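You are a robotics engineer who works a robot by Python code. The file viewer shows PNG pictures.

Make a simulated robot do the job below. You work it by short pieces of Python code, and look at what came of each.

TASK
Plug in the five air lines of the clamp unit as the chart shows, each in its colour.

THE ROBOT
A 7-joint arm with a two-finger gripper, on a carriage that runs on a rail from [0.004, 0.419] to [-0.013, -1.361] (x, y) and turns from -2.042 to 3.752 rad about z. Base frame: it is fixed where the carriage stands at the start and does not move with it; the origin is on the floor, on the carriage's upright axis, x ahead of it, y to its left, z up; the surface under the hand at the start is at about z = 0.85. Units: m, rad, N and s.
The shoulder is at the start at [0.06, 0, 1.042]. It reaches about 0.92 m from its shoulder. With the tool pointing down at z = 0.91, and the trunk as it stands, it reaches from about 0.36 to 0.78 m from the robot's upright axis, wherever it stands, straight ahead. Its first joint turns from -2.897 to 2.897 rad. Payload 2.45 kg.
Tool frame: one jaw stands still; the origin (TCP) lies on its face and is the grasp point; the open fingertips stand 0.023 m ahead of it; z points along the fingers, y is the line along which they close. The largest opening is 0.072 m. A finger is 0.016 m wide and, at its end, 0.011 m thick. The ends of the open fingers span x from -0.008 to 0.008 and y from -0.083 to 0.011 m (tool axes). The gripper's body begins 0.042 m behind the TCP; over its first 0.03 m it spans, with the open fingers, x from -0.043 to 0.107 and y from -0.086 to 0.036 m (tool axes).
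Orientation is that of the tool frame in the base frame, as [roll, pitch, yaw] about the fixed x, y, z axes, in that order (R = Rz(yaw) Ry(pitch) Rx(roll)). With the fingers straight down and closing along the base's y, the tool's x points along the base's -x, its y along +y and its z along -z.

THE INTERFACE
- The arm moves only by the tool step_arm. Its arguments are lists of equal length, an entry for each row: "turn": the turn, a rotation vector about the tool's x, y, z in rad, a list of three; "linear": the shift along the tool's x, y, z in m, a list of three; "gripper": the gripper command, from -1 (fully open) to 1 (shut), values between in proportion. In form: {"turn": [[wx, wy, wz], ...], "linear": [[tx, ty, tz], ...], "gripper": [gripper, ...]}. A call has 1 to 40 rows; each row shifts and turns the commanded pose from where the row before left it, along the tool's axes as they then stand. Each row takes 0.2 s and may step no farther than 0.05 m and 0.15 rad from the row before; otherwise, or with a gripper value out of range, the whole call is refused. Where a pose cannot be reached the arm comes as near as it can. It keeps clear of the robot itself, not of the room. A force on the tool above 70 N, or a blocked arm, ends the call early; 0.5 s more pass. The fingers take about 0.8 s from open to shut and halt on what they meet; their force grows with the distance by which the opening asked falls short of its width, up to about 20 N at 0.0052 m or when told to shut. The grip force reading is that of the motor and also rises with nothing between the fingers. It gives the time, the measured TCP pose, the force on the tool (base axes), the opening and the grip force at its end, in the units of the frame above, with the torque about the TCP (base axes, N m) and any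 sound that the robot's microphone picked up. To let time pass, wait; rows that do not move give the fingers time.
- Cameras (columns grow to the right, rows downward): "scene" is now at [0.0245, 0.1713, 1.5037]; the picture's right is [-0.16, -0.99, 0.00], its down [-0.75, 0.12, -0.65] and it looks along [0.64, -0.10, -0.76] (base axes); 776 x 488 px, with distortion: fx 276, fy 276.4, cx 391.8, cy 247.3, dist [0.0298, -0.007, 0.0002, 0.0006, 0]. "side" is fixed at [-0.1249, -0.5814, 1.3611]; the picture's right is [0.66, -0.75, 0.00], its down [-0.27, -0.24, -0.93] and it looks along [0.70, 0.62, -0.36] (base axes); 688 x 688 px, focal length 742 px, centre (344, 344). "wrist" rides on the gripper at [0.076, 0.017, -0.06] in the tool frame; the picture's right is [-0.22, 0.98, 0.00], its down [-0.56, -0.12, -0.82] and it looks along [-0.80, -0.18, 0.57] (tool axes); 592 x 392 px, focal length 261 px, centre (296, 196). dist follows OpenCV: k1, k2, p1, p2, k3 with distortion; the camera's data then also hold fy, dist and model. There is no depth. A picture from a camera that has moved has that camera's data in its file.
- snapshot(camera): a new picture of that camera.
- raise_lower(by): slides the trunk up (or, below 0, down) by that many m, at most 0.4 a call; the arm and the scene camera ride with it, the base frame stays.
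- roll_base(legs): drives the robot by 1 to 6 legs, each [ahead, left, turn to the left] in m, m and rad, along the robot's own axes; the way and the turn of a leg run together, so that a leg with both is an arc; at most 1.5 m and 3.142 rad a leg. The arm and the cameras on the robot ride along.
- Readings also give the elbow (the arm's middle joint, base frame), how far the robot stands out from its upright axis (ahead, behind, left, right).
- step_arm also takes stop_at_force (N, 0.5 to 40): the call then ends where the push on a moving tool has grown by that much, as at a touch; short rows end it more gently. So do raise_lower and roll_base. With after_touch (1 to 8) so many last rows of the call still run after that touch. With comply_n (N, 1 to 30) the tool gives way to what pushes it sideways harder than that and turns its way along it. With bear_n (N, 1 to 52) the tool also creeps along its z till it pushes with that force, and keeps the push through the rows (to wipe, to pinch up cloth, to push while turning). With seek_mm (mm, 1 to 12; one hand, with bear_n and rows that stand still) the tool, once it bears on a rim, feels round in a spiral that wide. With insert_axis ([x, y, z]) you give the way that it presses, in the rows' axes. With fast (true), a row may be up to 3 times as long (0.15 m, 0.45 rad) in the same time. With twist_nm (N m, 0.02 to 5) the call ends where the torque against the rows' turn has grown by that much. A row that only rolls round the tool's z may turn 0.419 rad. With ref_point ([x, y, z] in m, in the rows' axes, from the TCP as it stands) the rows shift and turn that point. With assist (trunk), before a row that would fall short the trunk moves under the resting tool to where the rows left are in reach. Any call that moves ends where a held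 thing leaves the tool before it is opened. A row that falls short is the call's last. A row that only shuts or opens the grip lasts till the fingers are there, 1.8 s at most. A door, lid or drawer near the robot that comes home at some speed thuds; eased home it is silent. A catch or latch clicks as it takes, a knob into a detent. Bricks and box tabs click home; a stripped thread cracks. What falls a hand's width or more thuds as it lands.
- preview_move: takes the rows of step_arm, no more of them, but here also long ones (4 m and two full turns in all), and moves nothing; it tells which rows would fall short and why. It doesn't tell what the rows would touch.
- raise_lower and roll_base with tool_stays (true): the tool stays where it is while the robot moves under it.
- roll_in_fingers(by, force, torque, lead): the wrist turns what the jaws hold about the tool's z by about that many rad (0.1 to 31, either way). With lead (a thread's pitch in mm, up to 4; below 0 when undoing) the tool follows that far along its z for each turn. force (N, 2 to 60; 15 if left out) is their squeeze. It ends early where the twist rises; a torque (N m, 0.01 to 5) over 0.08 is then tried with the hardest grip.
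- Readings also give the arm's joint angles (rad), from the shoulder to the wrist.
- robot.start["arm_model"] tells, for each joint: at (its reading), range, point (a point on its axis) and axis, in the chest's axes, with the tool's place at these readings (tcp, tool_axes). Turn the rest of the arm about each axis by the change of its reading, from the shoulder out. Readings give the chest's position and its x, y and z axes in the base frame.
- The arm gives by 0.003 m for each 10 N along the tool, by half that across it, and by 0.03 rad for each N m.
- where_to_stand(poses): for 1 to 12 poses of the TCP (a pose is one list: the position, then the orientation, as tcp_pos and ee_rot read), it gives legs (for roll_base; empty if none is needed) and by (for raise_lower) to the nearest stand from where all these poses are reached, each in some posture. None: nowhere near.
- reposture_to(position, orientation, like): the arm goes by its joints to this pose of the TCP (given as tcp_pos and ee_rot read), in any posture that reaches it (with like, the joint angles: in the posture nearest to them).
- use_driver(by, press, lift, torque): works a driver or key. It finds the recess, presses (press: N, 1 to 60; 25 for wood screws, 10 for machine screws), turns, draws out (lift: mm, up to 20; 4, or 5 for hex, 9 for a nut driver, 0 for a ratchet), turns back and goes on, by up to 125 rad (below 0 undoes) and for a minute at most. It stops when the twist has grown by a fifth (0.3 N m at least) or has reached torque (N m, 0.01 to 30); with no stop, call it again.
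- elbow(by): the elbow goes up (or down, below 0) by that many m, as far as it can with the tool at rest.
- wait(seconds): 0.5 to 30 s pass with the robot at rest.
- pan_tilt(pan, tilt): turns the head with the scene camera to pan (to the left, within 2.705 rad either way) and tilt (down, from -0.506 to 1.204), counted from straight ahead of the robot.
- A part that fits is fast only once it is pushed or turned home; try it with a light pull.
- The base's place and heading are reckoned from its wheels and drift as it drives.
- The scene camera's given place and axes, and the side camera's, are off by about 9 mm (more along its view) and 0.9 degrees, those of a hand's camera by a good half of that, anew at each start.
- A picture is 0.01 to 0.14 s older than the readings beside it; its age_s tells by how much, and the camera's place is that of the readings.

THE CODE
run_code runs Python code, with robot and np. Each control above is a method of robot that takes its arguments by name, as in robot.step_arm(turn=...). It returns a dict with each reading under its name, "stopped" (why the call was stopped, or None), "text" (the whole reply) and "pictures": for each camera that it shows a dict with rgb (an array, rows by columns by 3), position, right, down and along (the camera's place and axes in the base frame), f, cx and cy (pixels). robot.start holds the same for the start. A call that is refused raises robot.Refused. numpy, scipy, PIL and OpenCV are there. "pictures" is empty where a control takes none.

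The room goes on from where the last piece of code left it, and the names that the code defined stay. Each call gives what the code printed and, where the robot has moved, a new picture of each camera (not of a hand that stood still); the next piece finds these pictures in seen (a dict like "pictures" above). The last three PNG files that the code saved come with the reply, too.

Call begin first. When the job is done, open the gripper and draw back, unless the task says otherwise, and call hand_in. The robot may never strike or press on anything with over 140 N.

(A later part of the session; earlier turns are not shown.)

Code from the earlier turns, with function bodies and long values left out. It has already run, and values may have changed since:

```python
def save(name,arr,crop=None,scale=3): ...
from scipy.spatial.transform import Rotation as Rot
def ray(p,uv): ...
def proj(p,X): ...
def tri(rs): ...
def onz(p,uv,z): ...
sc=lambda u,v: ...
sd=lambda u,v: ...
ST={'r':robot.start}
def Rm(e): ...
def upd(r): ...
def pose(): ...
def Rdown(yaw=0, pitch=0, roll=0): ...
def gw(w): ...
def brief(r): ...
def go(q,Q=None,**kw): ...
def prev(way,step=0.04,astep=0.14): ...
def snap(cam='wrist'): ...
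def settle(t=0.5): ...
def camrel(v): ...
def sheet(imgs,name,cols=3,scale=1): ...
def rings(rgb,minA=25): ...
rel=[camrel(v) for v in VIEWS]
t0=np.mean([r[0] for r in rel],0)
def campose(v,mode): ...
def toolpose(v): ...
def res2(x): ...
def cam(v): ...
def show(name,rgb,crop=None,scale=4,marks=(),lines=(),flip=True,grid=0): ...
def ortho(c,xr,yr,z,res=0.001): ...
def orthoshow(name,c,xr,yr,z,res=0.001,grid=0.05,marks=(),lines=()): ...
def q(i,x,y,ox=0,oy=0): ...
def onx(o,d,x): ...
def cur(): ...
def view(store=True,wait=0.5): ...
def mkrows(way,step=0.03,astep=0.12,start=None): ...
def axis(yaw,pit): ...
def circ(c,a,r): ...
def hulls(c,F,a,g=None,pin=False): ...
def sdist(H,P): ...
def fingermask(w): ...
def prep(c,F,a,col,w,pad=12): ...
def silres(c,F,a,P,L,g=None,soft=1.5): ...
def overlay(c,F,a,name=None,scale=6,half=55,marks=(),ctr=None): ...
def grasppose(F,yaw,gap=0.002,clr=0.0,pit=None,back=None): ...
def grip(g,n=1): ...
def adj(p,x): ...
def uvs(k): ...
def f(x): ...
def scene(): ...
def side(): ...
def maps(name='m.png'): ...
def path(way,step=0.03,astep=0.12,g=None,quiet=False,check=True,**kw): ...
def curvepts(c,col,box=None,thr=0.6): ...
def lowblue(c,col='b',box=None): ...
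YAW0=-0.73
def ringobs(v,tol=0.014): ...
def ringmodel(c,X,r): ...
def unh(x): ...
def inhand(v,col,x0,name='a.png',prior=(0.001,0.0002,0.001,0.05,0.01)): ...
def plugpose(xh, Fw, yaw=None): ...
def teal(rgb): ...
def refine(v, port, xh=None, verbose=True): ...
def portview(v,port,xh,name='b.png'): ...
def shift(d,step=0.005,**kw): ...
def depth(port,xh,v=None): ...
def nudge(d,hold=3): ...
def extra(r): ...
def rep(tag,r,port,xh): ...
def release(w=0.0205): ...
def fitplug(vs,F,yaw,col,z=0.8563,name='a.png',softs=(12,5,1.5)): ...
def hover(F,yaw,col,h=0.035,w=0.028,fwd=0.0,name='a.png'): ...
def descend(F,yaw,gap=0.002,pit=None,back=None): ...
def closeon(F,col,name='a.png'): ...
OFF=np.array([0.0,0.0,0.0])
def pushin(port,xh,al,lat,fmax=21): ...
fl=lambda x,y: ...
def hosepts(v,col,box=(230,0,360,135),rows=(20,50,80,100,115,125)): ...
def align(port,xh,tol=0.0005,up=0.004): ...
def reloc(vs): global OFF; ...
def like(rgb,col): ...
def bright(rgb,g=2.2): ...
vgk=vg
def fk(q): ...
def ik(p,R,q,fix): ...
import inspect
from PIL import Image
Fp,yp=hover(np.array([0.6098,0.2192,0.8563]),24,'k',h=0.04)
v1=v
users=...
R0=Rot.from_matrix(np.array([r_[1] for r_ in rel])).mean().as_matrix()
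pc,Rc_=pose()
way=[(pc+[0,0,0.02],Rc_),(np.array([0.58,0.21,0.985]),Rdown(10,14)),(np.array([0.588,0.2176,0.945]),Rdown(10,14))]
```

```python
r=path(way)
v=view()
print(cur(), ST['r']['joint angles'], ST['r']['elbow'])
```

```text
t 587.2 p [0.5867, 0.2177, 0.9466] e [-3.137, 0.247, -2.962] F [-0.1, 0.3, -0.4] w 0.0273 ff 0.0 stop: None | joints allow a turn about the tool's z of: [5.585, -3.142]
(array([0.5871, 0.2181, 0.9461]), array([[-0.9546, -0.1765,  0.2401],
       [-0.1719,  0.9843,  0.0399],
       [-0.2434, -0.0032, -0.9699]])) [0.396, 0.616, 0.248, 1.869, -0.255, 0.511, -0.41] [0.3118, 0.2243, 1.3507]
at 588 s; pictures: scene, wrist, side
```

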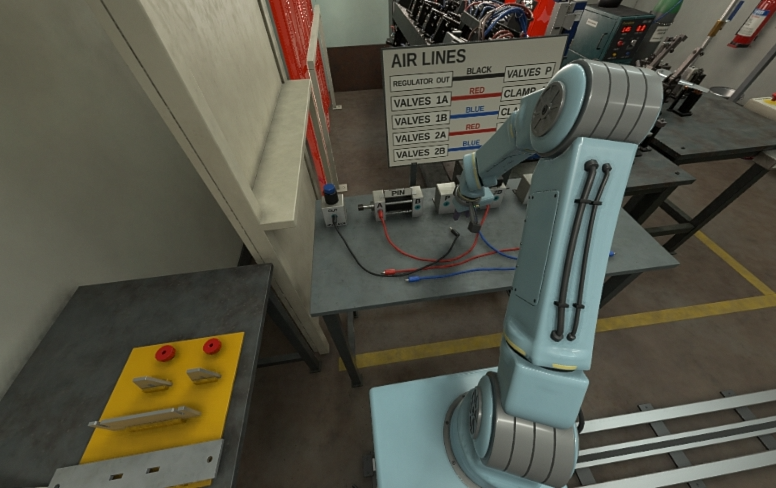

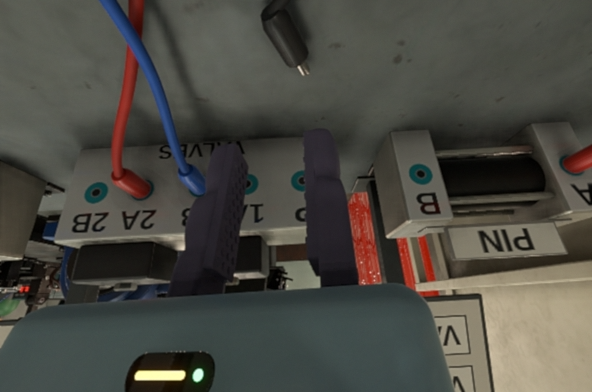

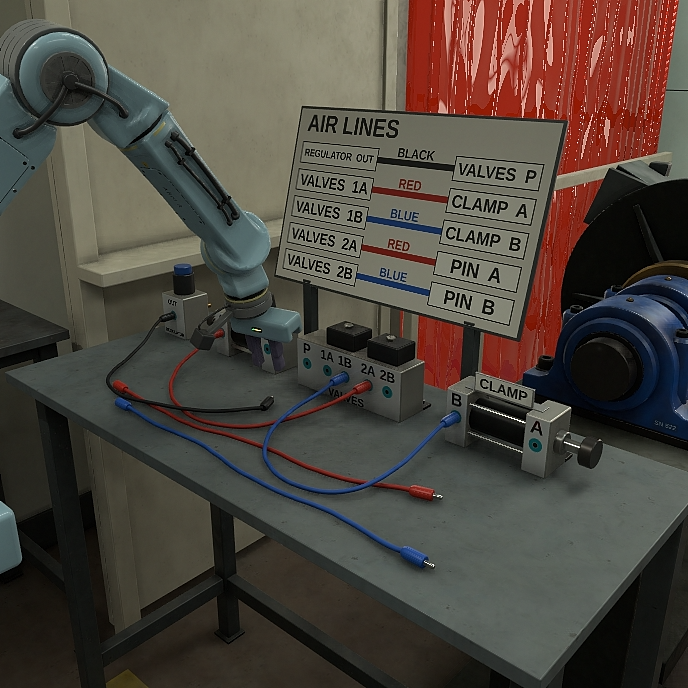

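```python
def _allnames(co):
    s_=set(co.co_names)
    for c__ in co.co_consts:
        if hasattr(c__,'co_names'): s_|=_allnames(c__)
    return s_
_used=set()
for _k,_f in list(globals().items()):
    if callable(_f) and hasattr(_f,'__code__') and _f.__globals__ is globals():
        _used|={n_ for n_ in _allnames(_f.__code__) if n_ in globals() and not callable(globals()[n_])}
print(sorted(_used))
go(np.array([0.590,0.226,0.925]),Rdown(-30,14),quiet=True)
v2=view()
print(cur())
im=v2['pic']['rgb']
Image.fromarray(np.clip(255*(im/255.)**0.6,0,255).astype(np.uint8)).crop((180,0,420,200)).resize((960,800),Image.BICUBIC).save('w2.png')
_=fitplug([v2],Fp,yp,'k',softs=(4,1.5),name='a.png')
```

```text
['AM', 'BACK', 'CT', 'FIXM', 'G', 'Image', 'ImageDraw', 'LV', 'NRM', 'OBS', 'OFF', 'P0', 'PG', 'PIT', 'PW', 'R0', 'RC', 'RD', 'RP', 'RR_', 'ST', 'STD', 'TC', 'TH', 'TP', 'VIEWS', 'XD', 'XS', 'YAW0', 'ZT', 'cv2', 'known', 'line', 'names', 'ndi', 'np', 'npn', 'nv', 'others', 'pts', 'robot', 't0', 'x']
(array([0.5895, 0.2251, 0.9234]), array([[-0.8414,  0.4963,  0.2141],
       [ 0.482 ,  0.8682, -0.1183],
       [-0.2446,  0.0036, -0.9696]]))
plug [ 0.3169 -0.3589  0.8563] yaw 23.7 cost 260.1
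at 590 s; pictures: scene, wrist, side, w2.png, a.png
```

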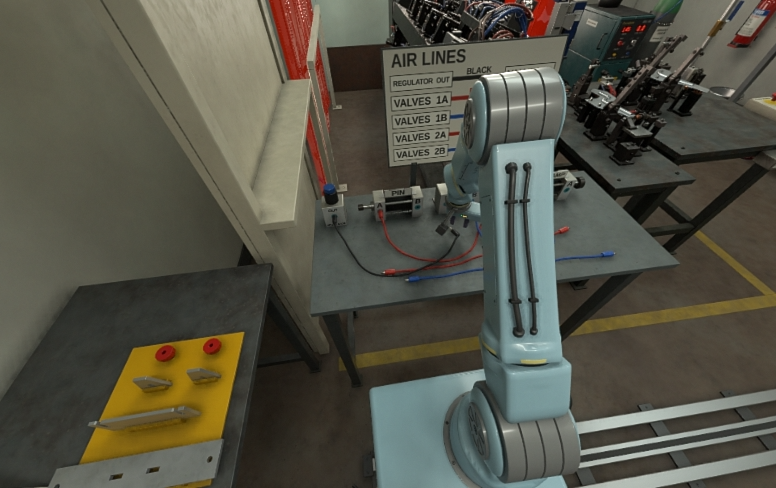

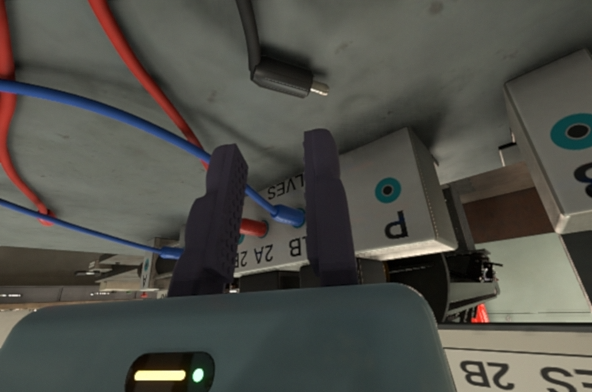

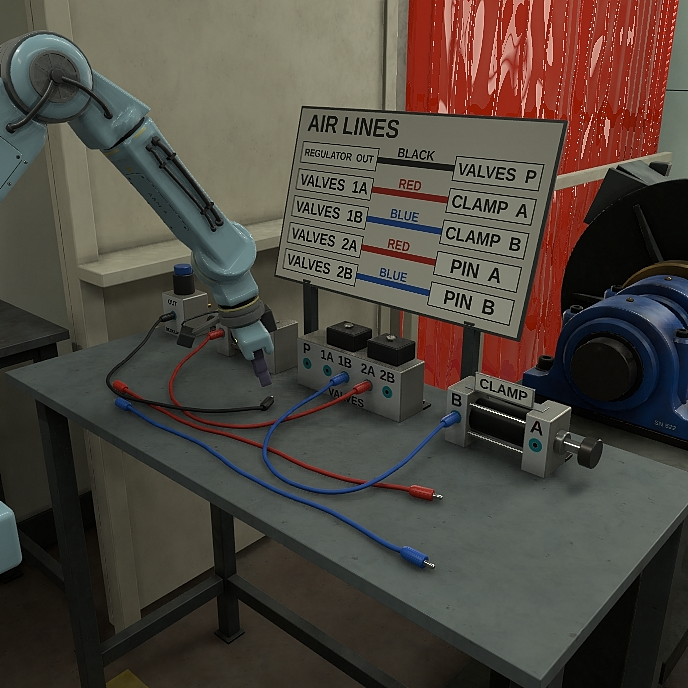

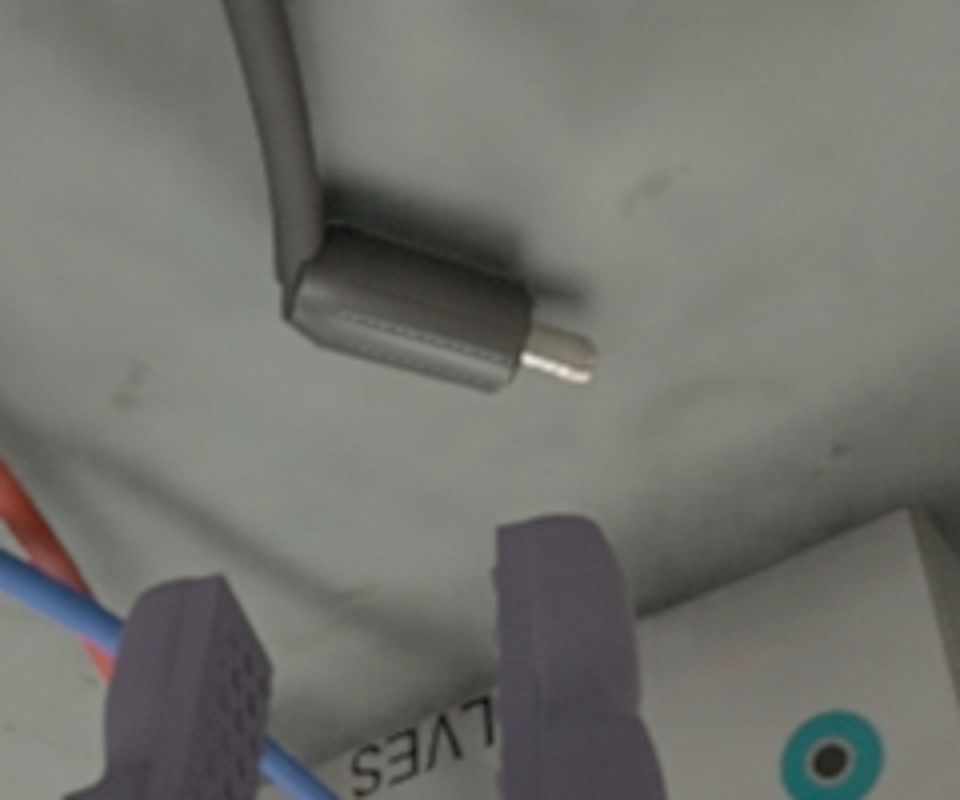

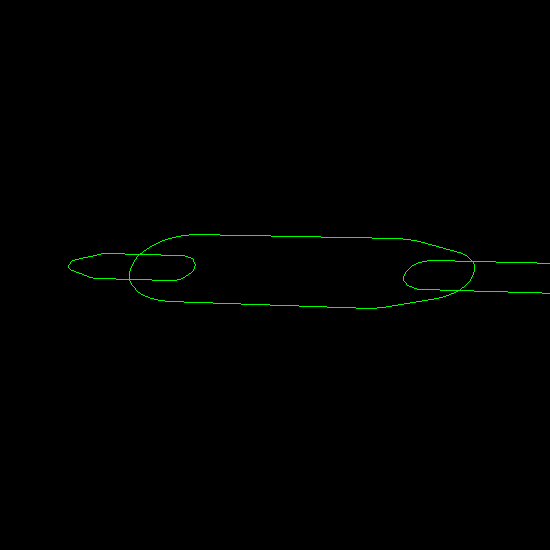

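```python
def _px(x_,y_): return (180+(x_+0.5)/4-0.5,(y_+0.5)/4-0.5)
c1=cam(v1); c2=cam(v2)
tip=tri([ray(c1,_px(448,465)),ray(c2,_px(595,365))])
rear=tri([ray(c1,_px(368,245)),ray(c2,_px(298,278))])
print(tip,rear)
for nm_,(cc,uv_) in dict(tip2=(c2,_px(595,365)),front2=(c2,_px(518,341)),rear2=(c2,_px(298,278)),tip1=(c1,_px(448,465)),rear1=(c1,_px(368,245))).items():
    print(nm_,onz(cc,uv_,0.8563) if True else '')
```

```text
(array([0.6182, 0.2243, 0.8567]), [np.float64(7.351218723895735e-05), np.float64(7.35121872392418e-05)]) (array([0.5796, 0.2077, 0.8578]), [np.float64(0.000146807995958551), np.float64(0.0001468079959586262)])
tip2 [0.6187 0.224  0.8563]
front2 [0.6077 0.2192 0.8563]
rear2 [0.5806 0.2066 0.8563]
tip1 [0.6187 0.2244 0.8563]
rear1 [0.5809 0.208  0.8563]
at 590 s; pictures: none, as the robot has not moved
```

```python
PIT=16; BACK=0.019
Fp=np.array([0.6082,0.2197,0.8563]); yp=23.7
_F,_y=hover(Fp,yp,'k',h=0.026,name='b.png')
print('dev',_F-Fp,_y-yp)
if np.linalg.norm(_F-Fp)<0.003:
    _ax=np.array([np.cos(np.radians(yp)),np.sin(np.radians(yp)),0]); _d=_F-Fp
    Fp=Fp+(_d-_ax*(_d@_ax))*0.7
    if descend(Fp,yp):
        xe,xf,vg=closeon(Fp,'k')
        print(xe,xf)
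```

```text
plug [0.609  0.2197 0.8563] yaw 23.1 cost 152.8
dev [ 0.0008 -0.      0.    ] -0.6495082139702184
before touch [-0.4024 -1.6483  3.8691]
t 597.1 p [0.5836, 0.2174, 0.8758] e [-3.141, 0.271, -2.722] F [-1.1, 0.6, 0.8] w 0.0273 ff 0.0 stop: stopped in row 8: the force on the tool changed by as much as was asked; the commanded pose now lies on the row's line, as far along as the tool got | joints allow a turn about the tool's z of: [5.061, -3.142] ; stopped in row 8: the force on the tool changed by as much as was asked; the commanded pose now lies on the row's line, as far along as the tool got
at touch [ 0.2751 -0.3313  1.0831]
t 598.4 p [0.5837, 0.2173, 0.8759] e [-3.139, 0.271, -2.722] F [0.1, -0.7, 0.2] w 0.0137 ff 19.6 stop: None | mean force: [0.27, -0.11, 0.15] ; joints allow a turn about the tool's z of: [5.061, -3.142]
expected in hand [-0.0178 -0.0068  0.0251] 15.548780211945546
[-0.0178 -0.0068  0.0251  0.2714  0.    ] None
at 599 s; pictures: scene, wrist, side, b.png, a.png
```

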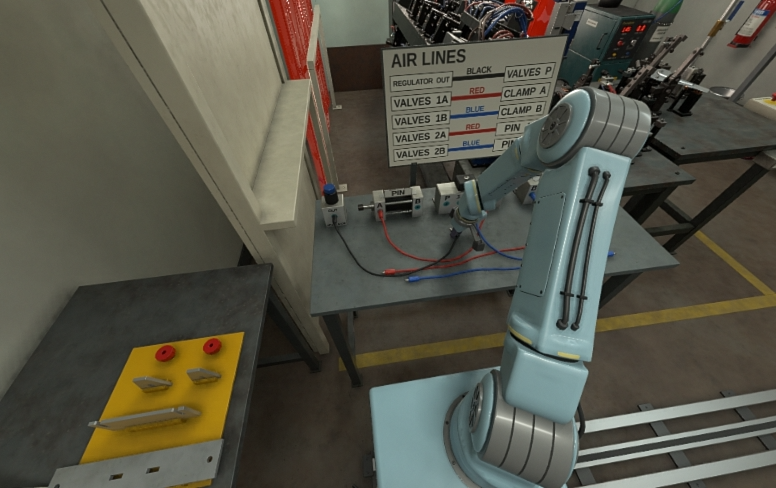

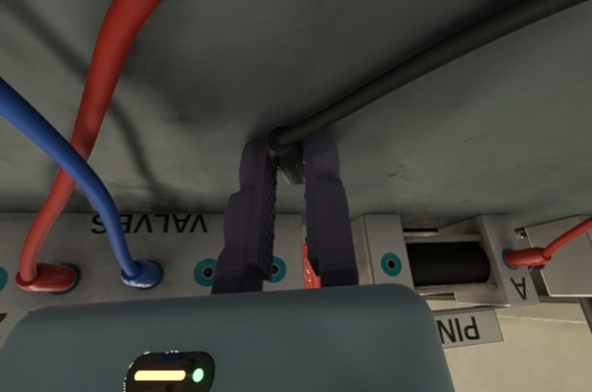

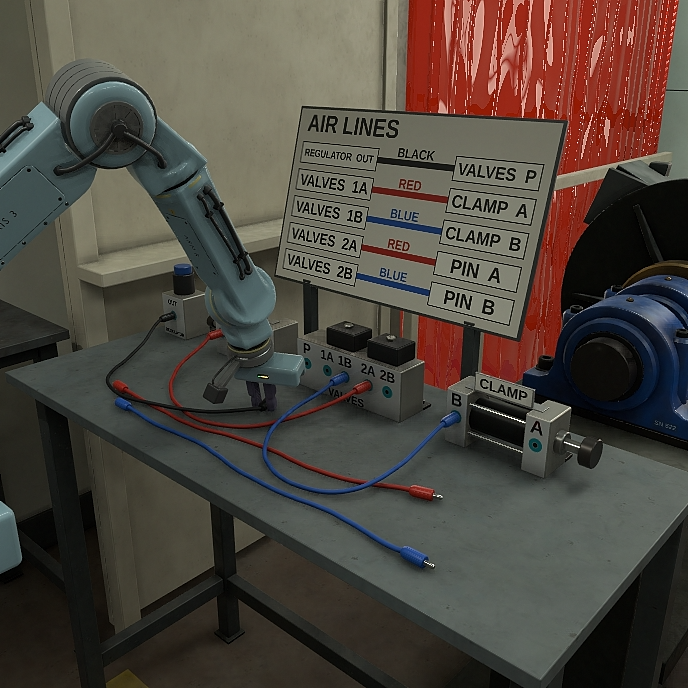

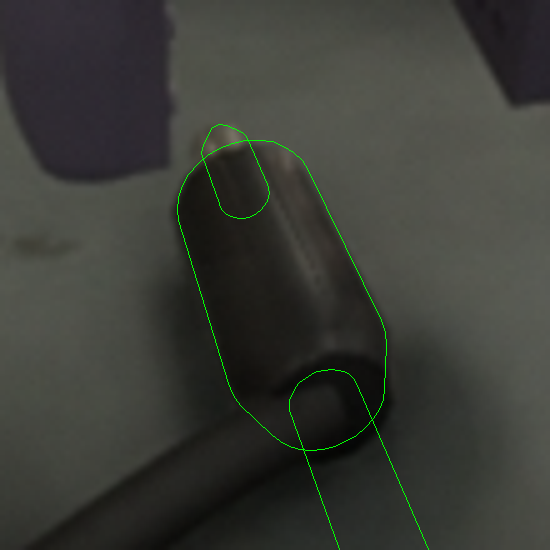

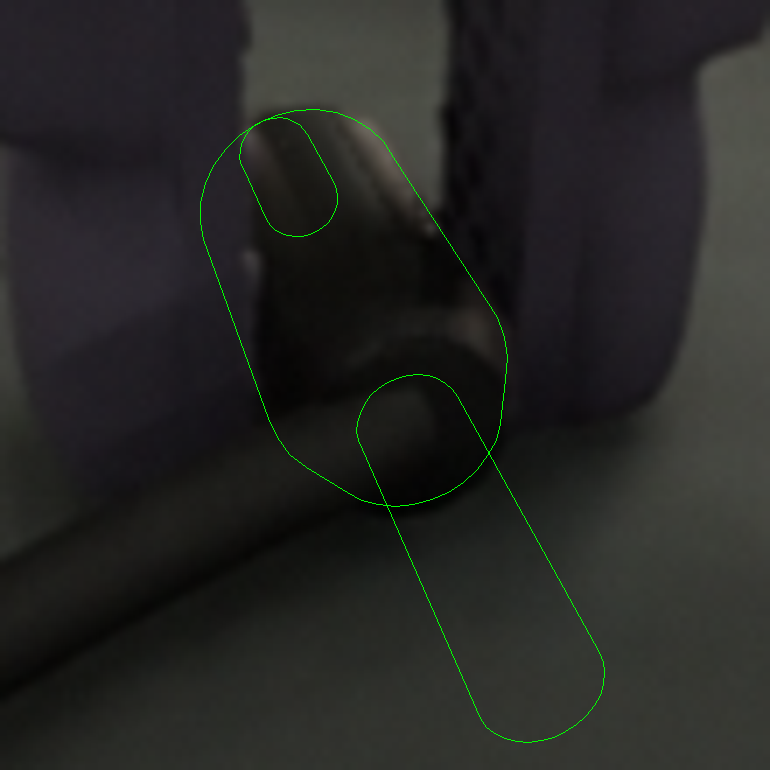

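```python
xh=np.array([-0.0174,-0.0067,0.0247,np.radians(15.6),0])
_p,_R=cur()
r=path([(_p+[0,0,0.03],_R),(np.array([0.605,0.232,0.925]),Rdown(YAW0,PIT))],step=0.015)
v=view()
print(reloc([v]),OFF)
_=inhand
overlay
Image.fromarray(np.clip(255*(v['pic']['rgb']/255.)**0.7,0,255).astype(np.uint8)).crop((180,60,420,260)).resize((960,800),Image.BICUBIC).save('w2.png')
```

```text
t 600.7 p [0.6048, 0.2322, 0.9236] e [3.136, 0.284, 3.125] F [-0.3, -0.6, -0.1] w 0.0137 ff 20.2 stop: None | joints allow a turn about the tool's z of: [4.538, -3.491]
['PINB', '2B'] [-0.8468  0.8302  0.1975]
OFF [-0.0008  0.0008  0.    ]
None [-0.0008  0.0008  0.    ]
at 601 s; pictures: scene, wrist, side, w2.png
```

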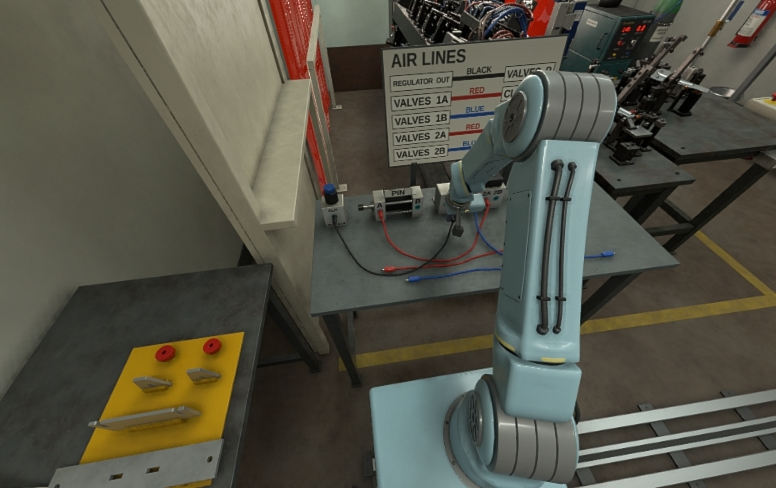

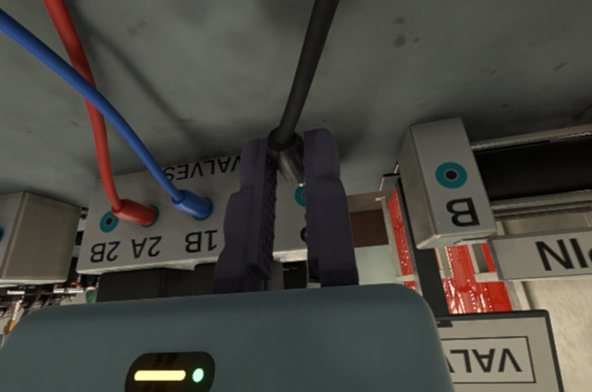

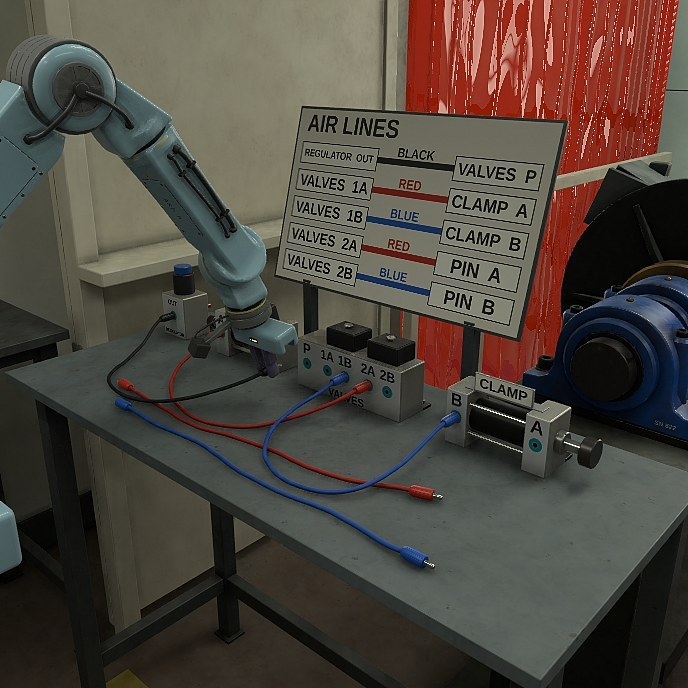

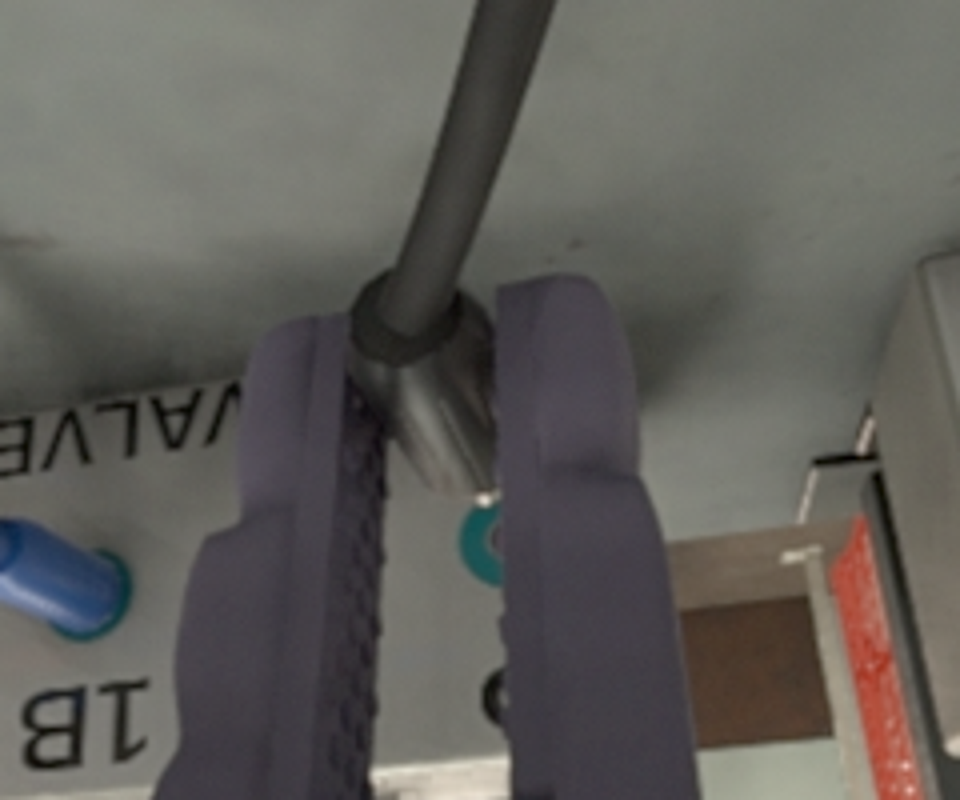

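```python
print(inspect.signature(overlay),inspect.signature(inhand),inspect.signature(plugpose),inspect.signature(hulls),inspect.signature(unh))
def _crop(vv_,box=(255,115,325,195),sc_=10,g_=0.6):
    return Image.fromarray(np.clip(255*(vv_['pic']['rgb']/255.)**g_,0,255).astype(np.uint8)).crop(box).resize(((box[2]-box[0])*sc_,(box[3]-box[1])*sc_),Image.BICUBIC)
def _model(vv_,xh_,img,box=(255,115,325,195),sc_=10):
    # plug circles in tool frame
    a_=np.array([-np.cos(xh_[3]),np.sin(xh_[4]),np.sin(xh_[3])])
    return a_
_im=Image.new('RGB',(2100,800))
_im.paste(_crop(vg),(0,0)); _im.paste(_crop(v),(700,0)); _im.paste(_crop(vgk),(1400,0))
_im.save('w2.png')
```

```text
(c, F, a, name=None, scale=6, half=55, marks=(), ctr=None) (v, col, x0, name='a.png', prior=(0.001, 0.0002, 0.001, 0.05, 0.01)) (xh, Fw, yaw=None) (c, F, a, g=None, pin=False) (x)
at 601 s; pictures: none, as the robot has not moved
```

View w2.png

```text
The path w2.png is not an absolute path, it should start with `/`. Maybe you meant /w2.png?
```

```python
_im.save('cmp1.png'); import os; print(os.getcwd())
```

```text
/workdir/runs/start0
at 601 s; pictures: none, as the robot has not moved
```

View /workdir/runs/start0/cmp1.png

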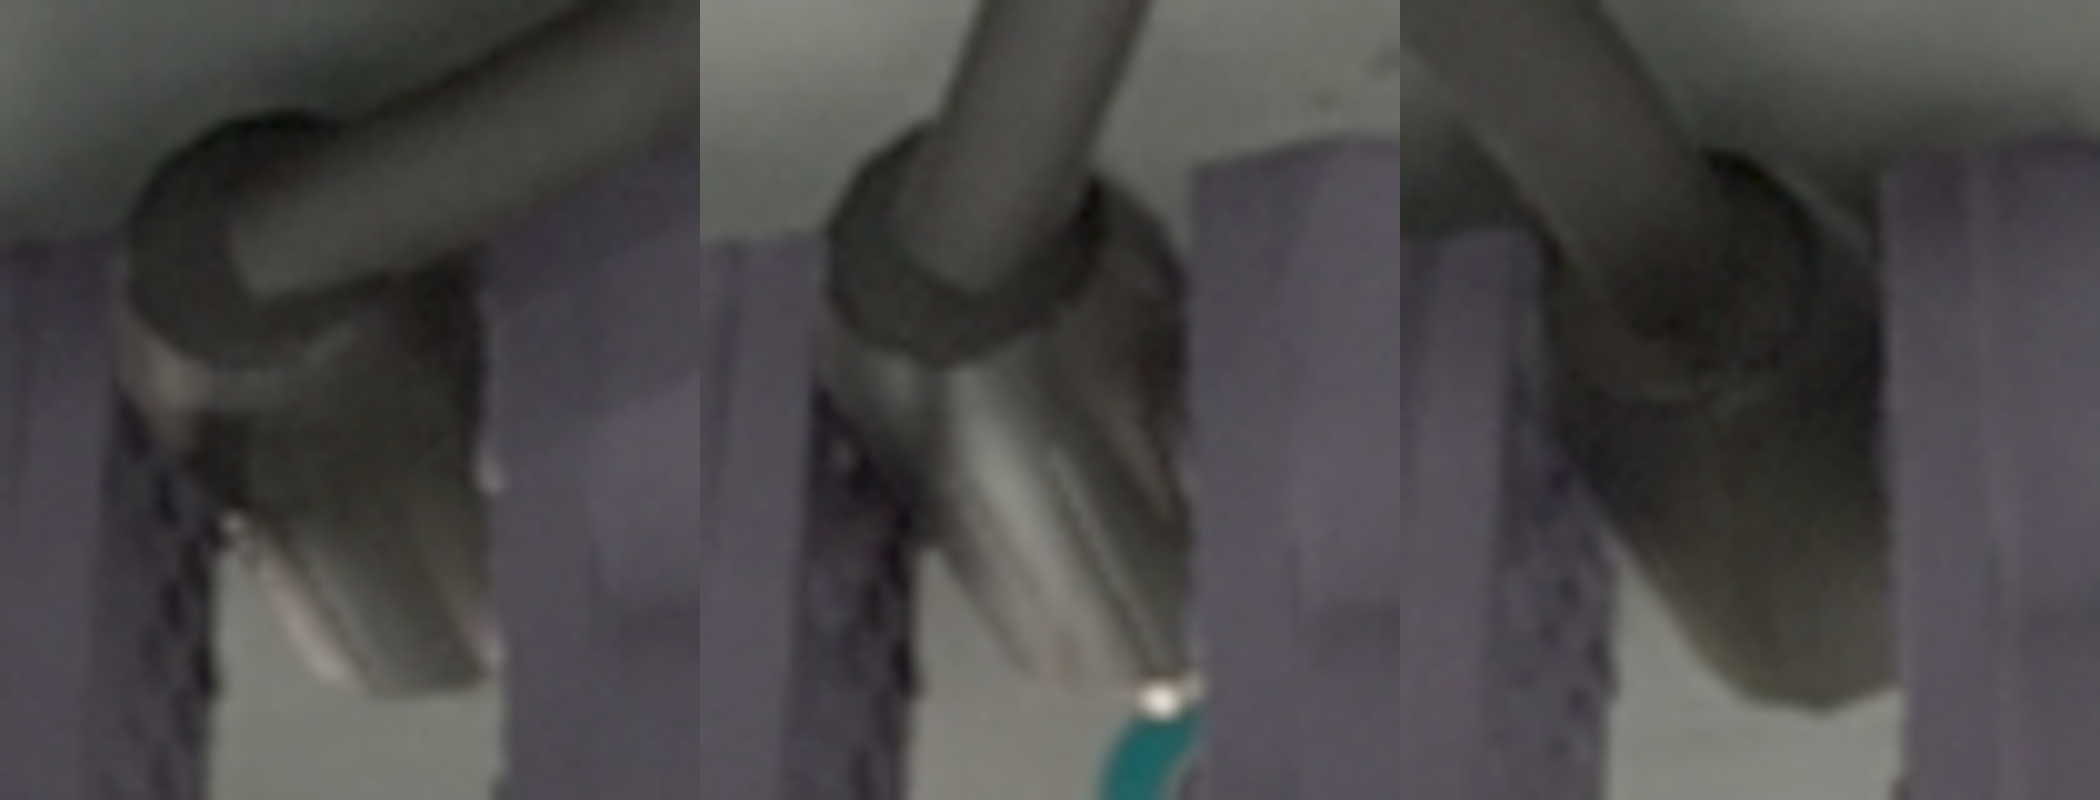

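```python
_im.resize((1260,480),Image.LANCZOS).save('cmp2.png')
```

```text
at 601 s; pictures: cmp2.png
```

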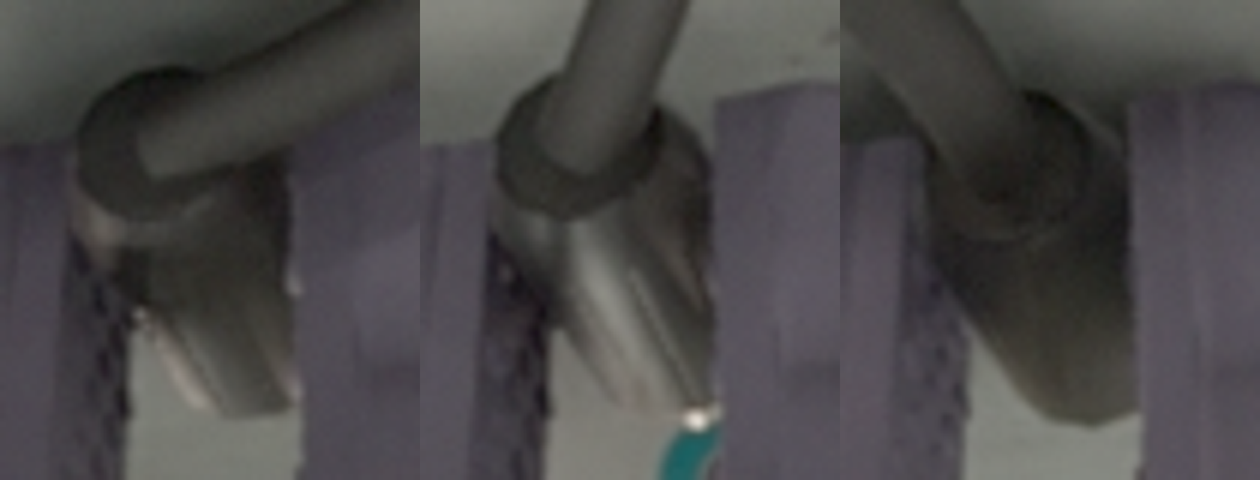

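```python
xh=np.array([-0.0171,-0.0067,0.0248,np.radians(15.6),0])
al,lat=align('P',xh)
print(al,lat)
```

```text
pose correction [ 0.0001  0.      0.0004 -0.0001 -0.0001  0.0006] rings ['PINB']
tip - port: along -0.0127 lateral [-0.0001 -0.0002] axis [ 0.9999 -0.0136  0.0003]
pose correction [-0.0001 -0.0001 -0.      0.0002 -0.0002  0.0004] rings ['PINB']
tip - port: along -0.0064 lateral [0.0003 0.001 ] axis [ 0.9999 -0.0136  0.0014]
pose correction [-0.0004  0.0008  0.0004  0.     -0.      0.0001] rings ['PINB']
tip - port: along -0.0066 lateral [-0.0006 -0.0001] axis [ 0.9999 -0.0135  0.0008]
pose correction [-0.0003  0.0008  0.0004  0.      0.0001  0.0002] rings ['PINB']
tip - port: along -0.0065 lateral [-0.0007 -0.    ] axis [ 0.9999 -0.0133  0.0007]
pose correction [-0.0005  0.0001 -0.0003  0.0003  0.      0.0007] rings ['PINB']
tip - port: along -0.0065 lateral [ 0.0004 -0.    ] axis [ 0.9999 -0.0131  0.0007]
-0.006505247655856442 [ 0.      0.0004 -0.    ]
at 608 s; pictures: scene, wrist, side, a.png, b.png
```

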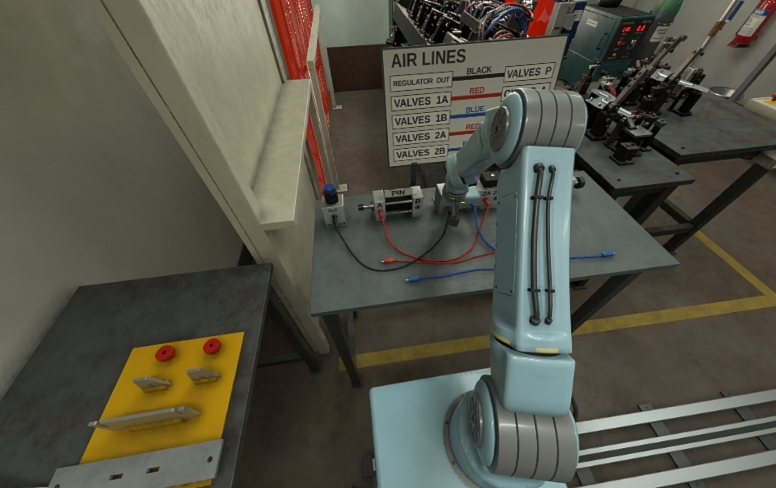

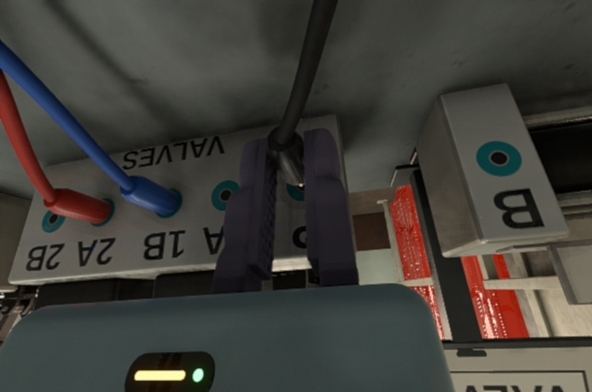

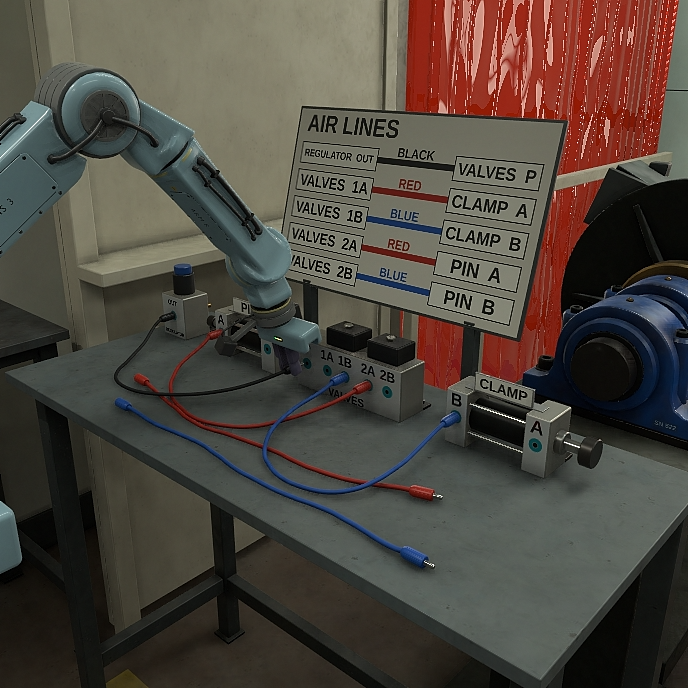

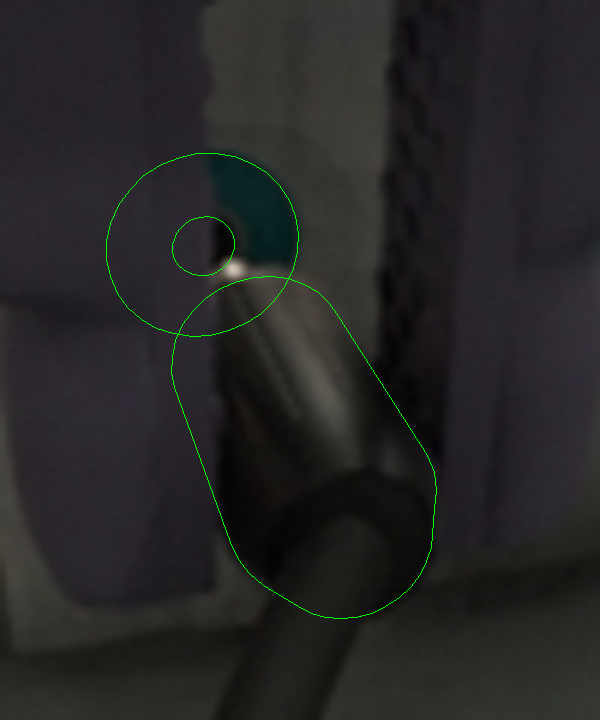

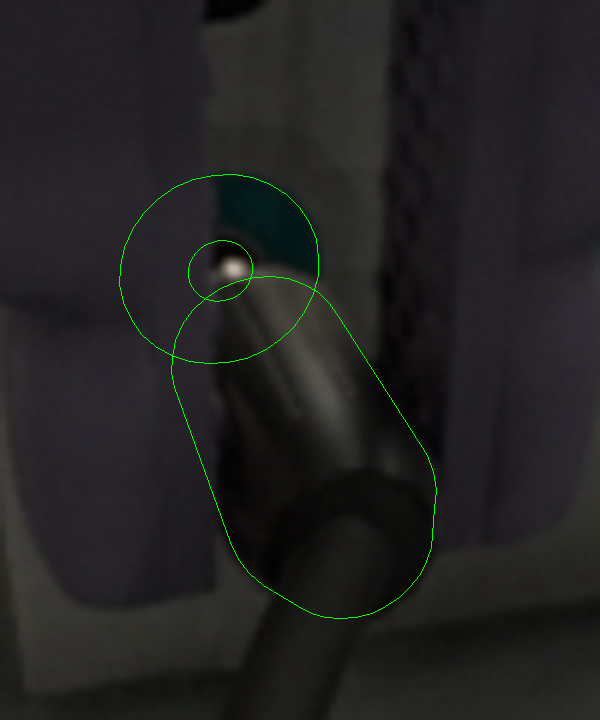

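```python
ok=pushin('P',xh,al,lat+np.array([0,0,0.0003]))
print(ok)
```

```text
in [-12.3   0.5   1.4] [-0.03  0.1  -0.19] 0.0137 {} 
in [-10.8   0.3   0.1] [ 0.04 -0.01 -0.1 ] 0.0137 {} 
in [-11.5   0.3   0.5] [-0.23 -0.36 -0.18] 0.0137 {} 
in [-9.2  0.6 -0.2] [ 0.24 -0.21 -0.21] 0.0137 {} 
in [-6.9 -1.1 -1.1] [ 0.03 -0.49 -0.91] 0.0137 {} 
in [-7.4 -0.5 -0.3] [-0.61 -0.32 -1.06] 0.0137 {} 
in [-7.4 -0.5 -0.2] [-1.82  0.17 -0.23] 0.0137 {} 
in [-6.4 -0.4 -1. ] [-3.11 -1.02 -1.58] 0.0137 {} 
in [-6.4 -0.2 -0.8] [-4.17 -1.13 -1.82] 0.0137 {} 
in [-6.  -0.2 -0.8] [-5.03 -1.15  0.39] 0.0137 {} 
in [-4.5 -1.6 -1.9] [-4.75 -0.93 -0.27] 0.0137 {} 
in [-4.2 -1.5 -1.9] [-6.28 -1.08 -0.04] 0.0137 {} 
in [-3.4 -0.  -0.3] [-8.49 -0.23 -0.29] 0.0137 {} 
in [-3.3 -0.1 -0.3] [-8.82 -0.59  0.1 ] 0.0137 {} 
in [-2.2 -1.1 -0.7] [-11.16  -0.39   0.  ] 0.0137 {} 
in [-1.7 -1.  -0.8] [-13.11  -0.1    0.08] 0.0137 {} 
in [ 0.   0.4 -1.6] [-13.57  -0.04  -0.02] 0.0137 {} 
in [ 1.4 -0.2 -0.8] [-10.08  -1.1   -0.7 ] 0.0137 {'heard': 'snap'} 
in [ 2.1 -0.8 -0.1] [-10.24  -0.12  -0.41] 0.0137 {} 
in [ 2.3 -0.7 -0.1] [-11.72   0.26  -0.22] 0.0137 {} 
in [ 2.3 -0.8 -0.1] [-17.77   0.42  -0.28] 0.0137 {} 
back [ 2.3 -0.8 -0.1] [-12.52   0.18  -0.55] 0.0137 {} 
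back [ 2.3 -0.8 -0.1] [-5.83  0.5  -0.88] 0.0137 {} 
back [ 2.4 -0.7 -0.2] [-3.45 -0.95 -0.87] 0.0137 {} 
back [ 2.5 -0.8 -0.1] [-0.81 -0.4  -0.54] 0.0137 {} 
back [ 2.4 -0.8 -0.2] [ 2.47 -0.24 -0.29] 0.0137 {} 
back [ 2.3 -0.8 -0.2] [ 5.07 -0.88 -0.74] 0.0137 {} 
moved under pull 1.4457257277856843e-06
relax [ 2.4 -0.8 -0.1] [ 2.84 -0.46 -0.41] 0.0137 {} 
True
at 629 s; pictures: scene, wrist, side
```

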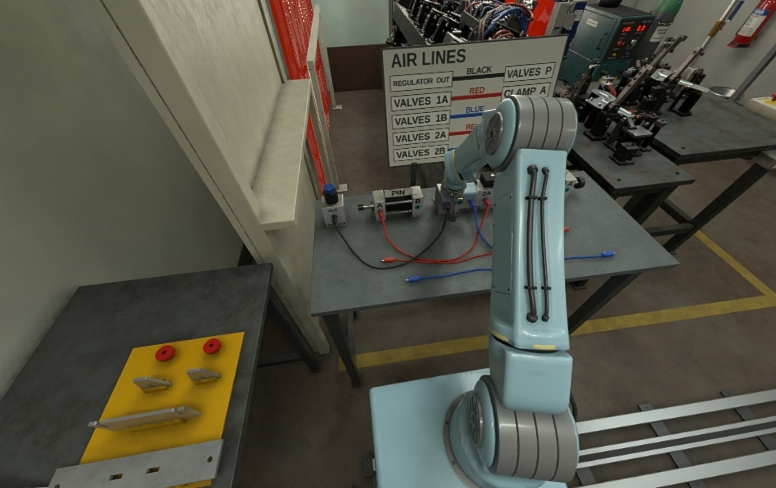

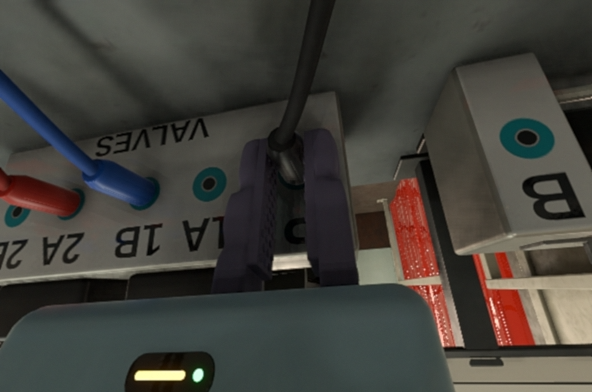

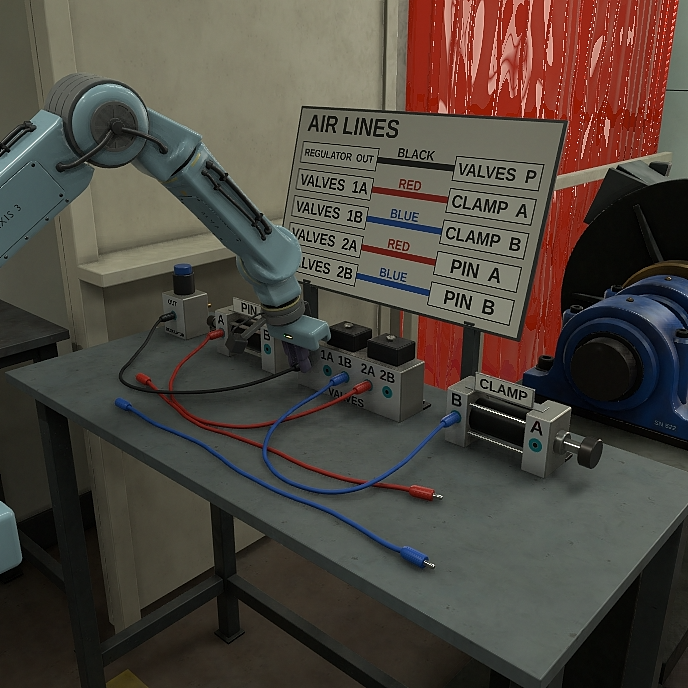

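```python
release()
print(cur())
maps()
```

```text
t 629.6 p [0.6707, 0.2263, 0.9133] e [-3.14, 0.266, 3.13] F [-0.7, 0.4, 0.7] w 0.0208 ff 0.1 stop: None | mean force: [0.72, 0.02, -0.12] ; joints allow a turn about the tool's z of: [4.538, -3.316]
t 632.5 p [0.6479, 0.2287, 0.9604] e [-3.139, 0.266, 3.13] F [0.1, -0.8, 0.8] w 0.0208 ff 0.1 stop: None | joints allow a turn about the tool's z of: [4.538, -3.316]
(array([0.6479, 0.2287, 0.9604]), array([[-0.9648,  0.0123,  0.2628],
       [ 0.0112,  0.9999, -0.0056],
       [-0.2629, -0.0025, -0.9648]]))
at 632 s; pictures: scene, wrist, side, m.png
```

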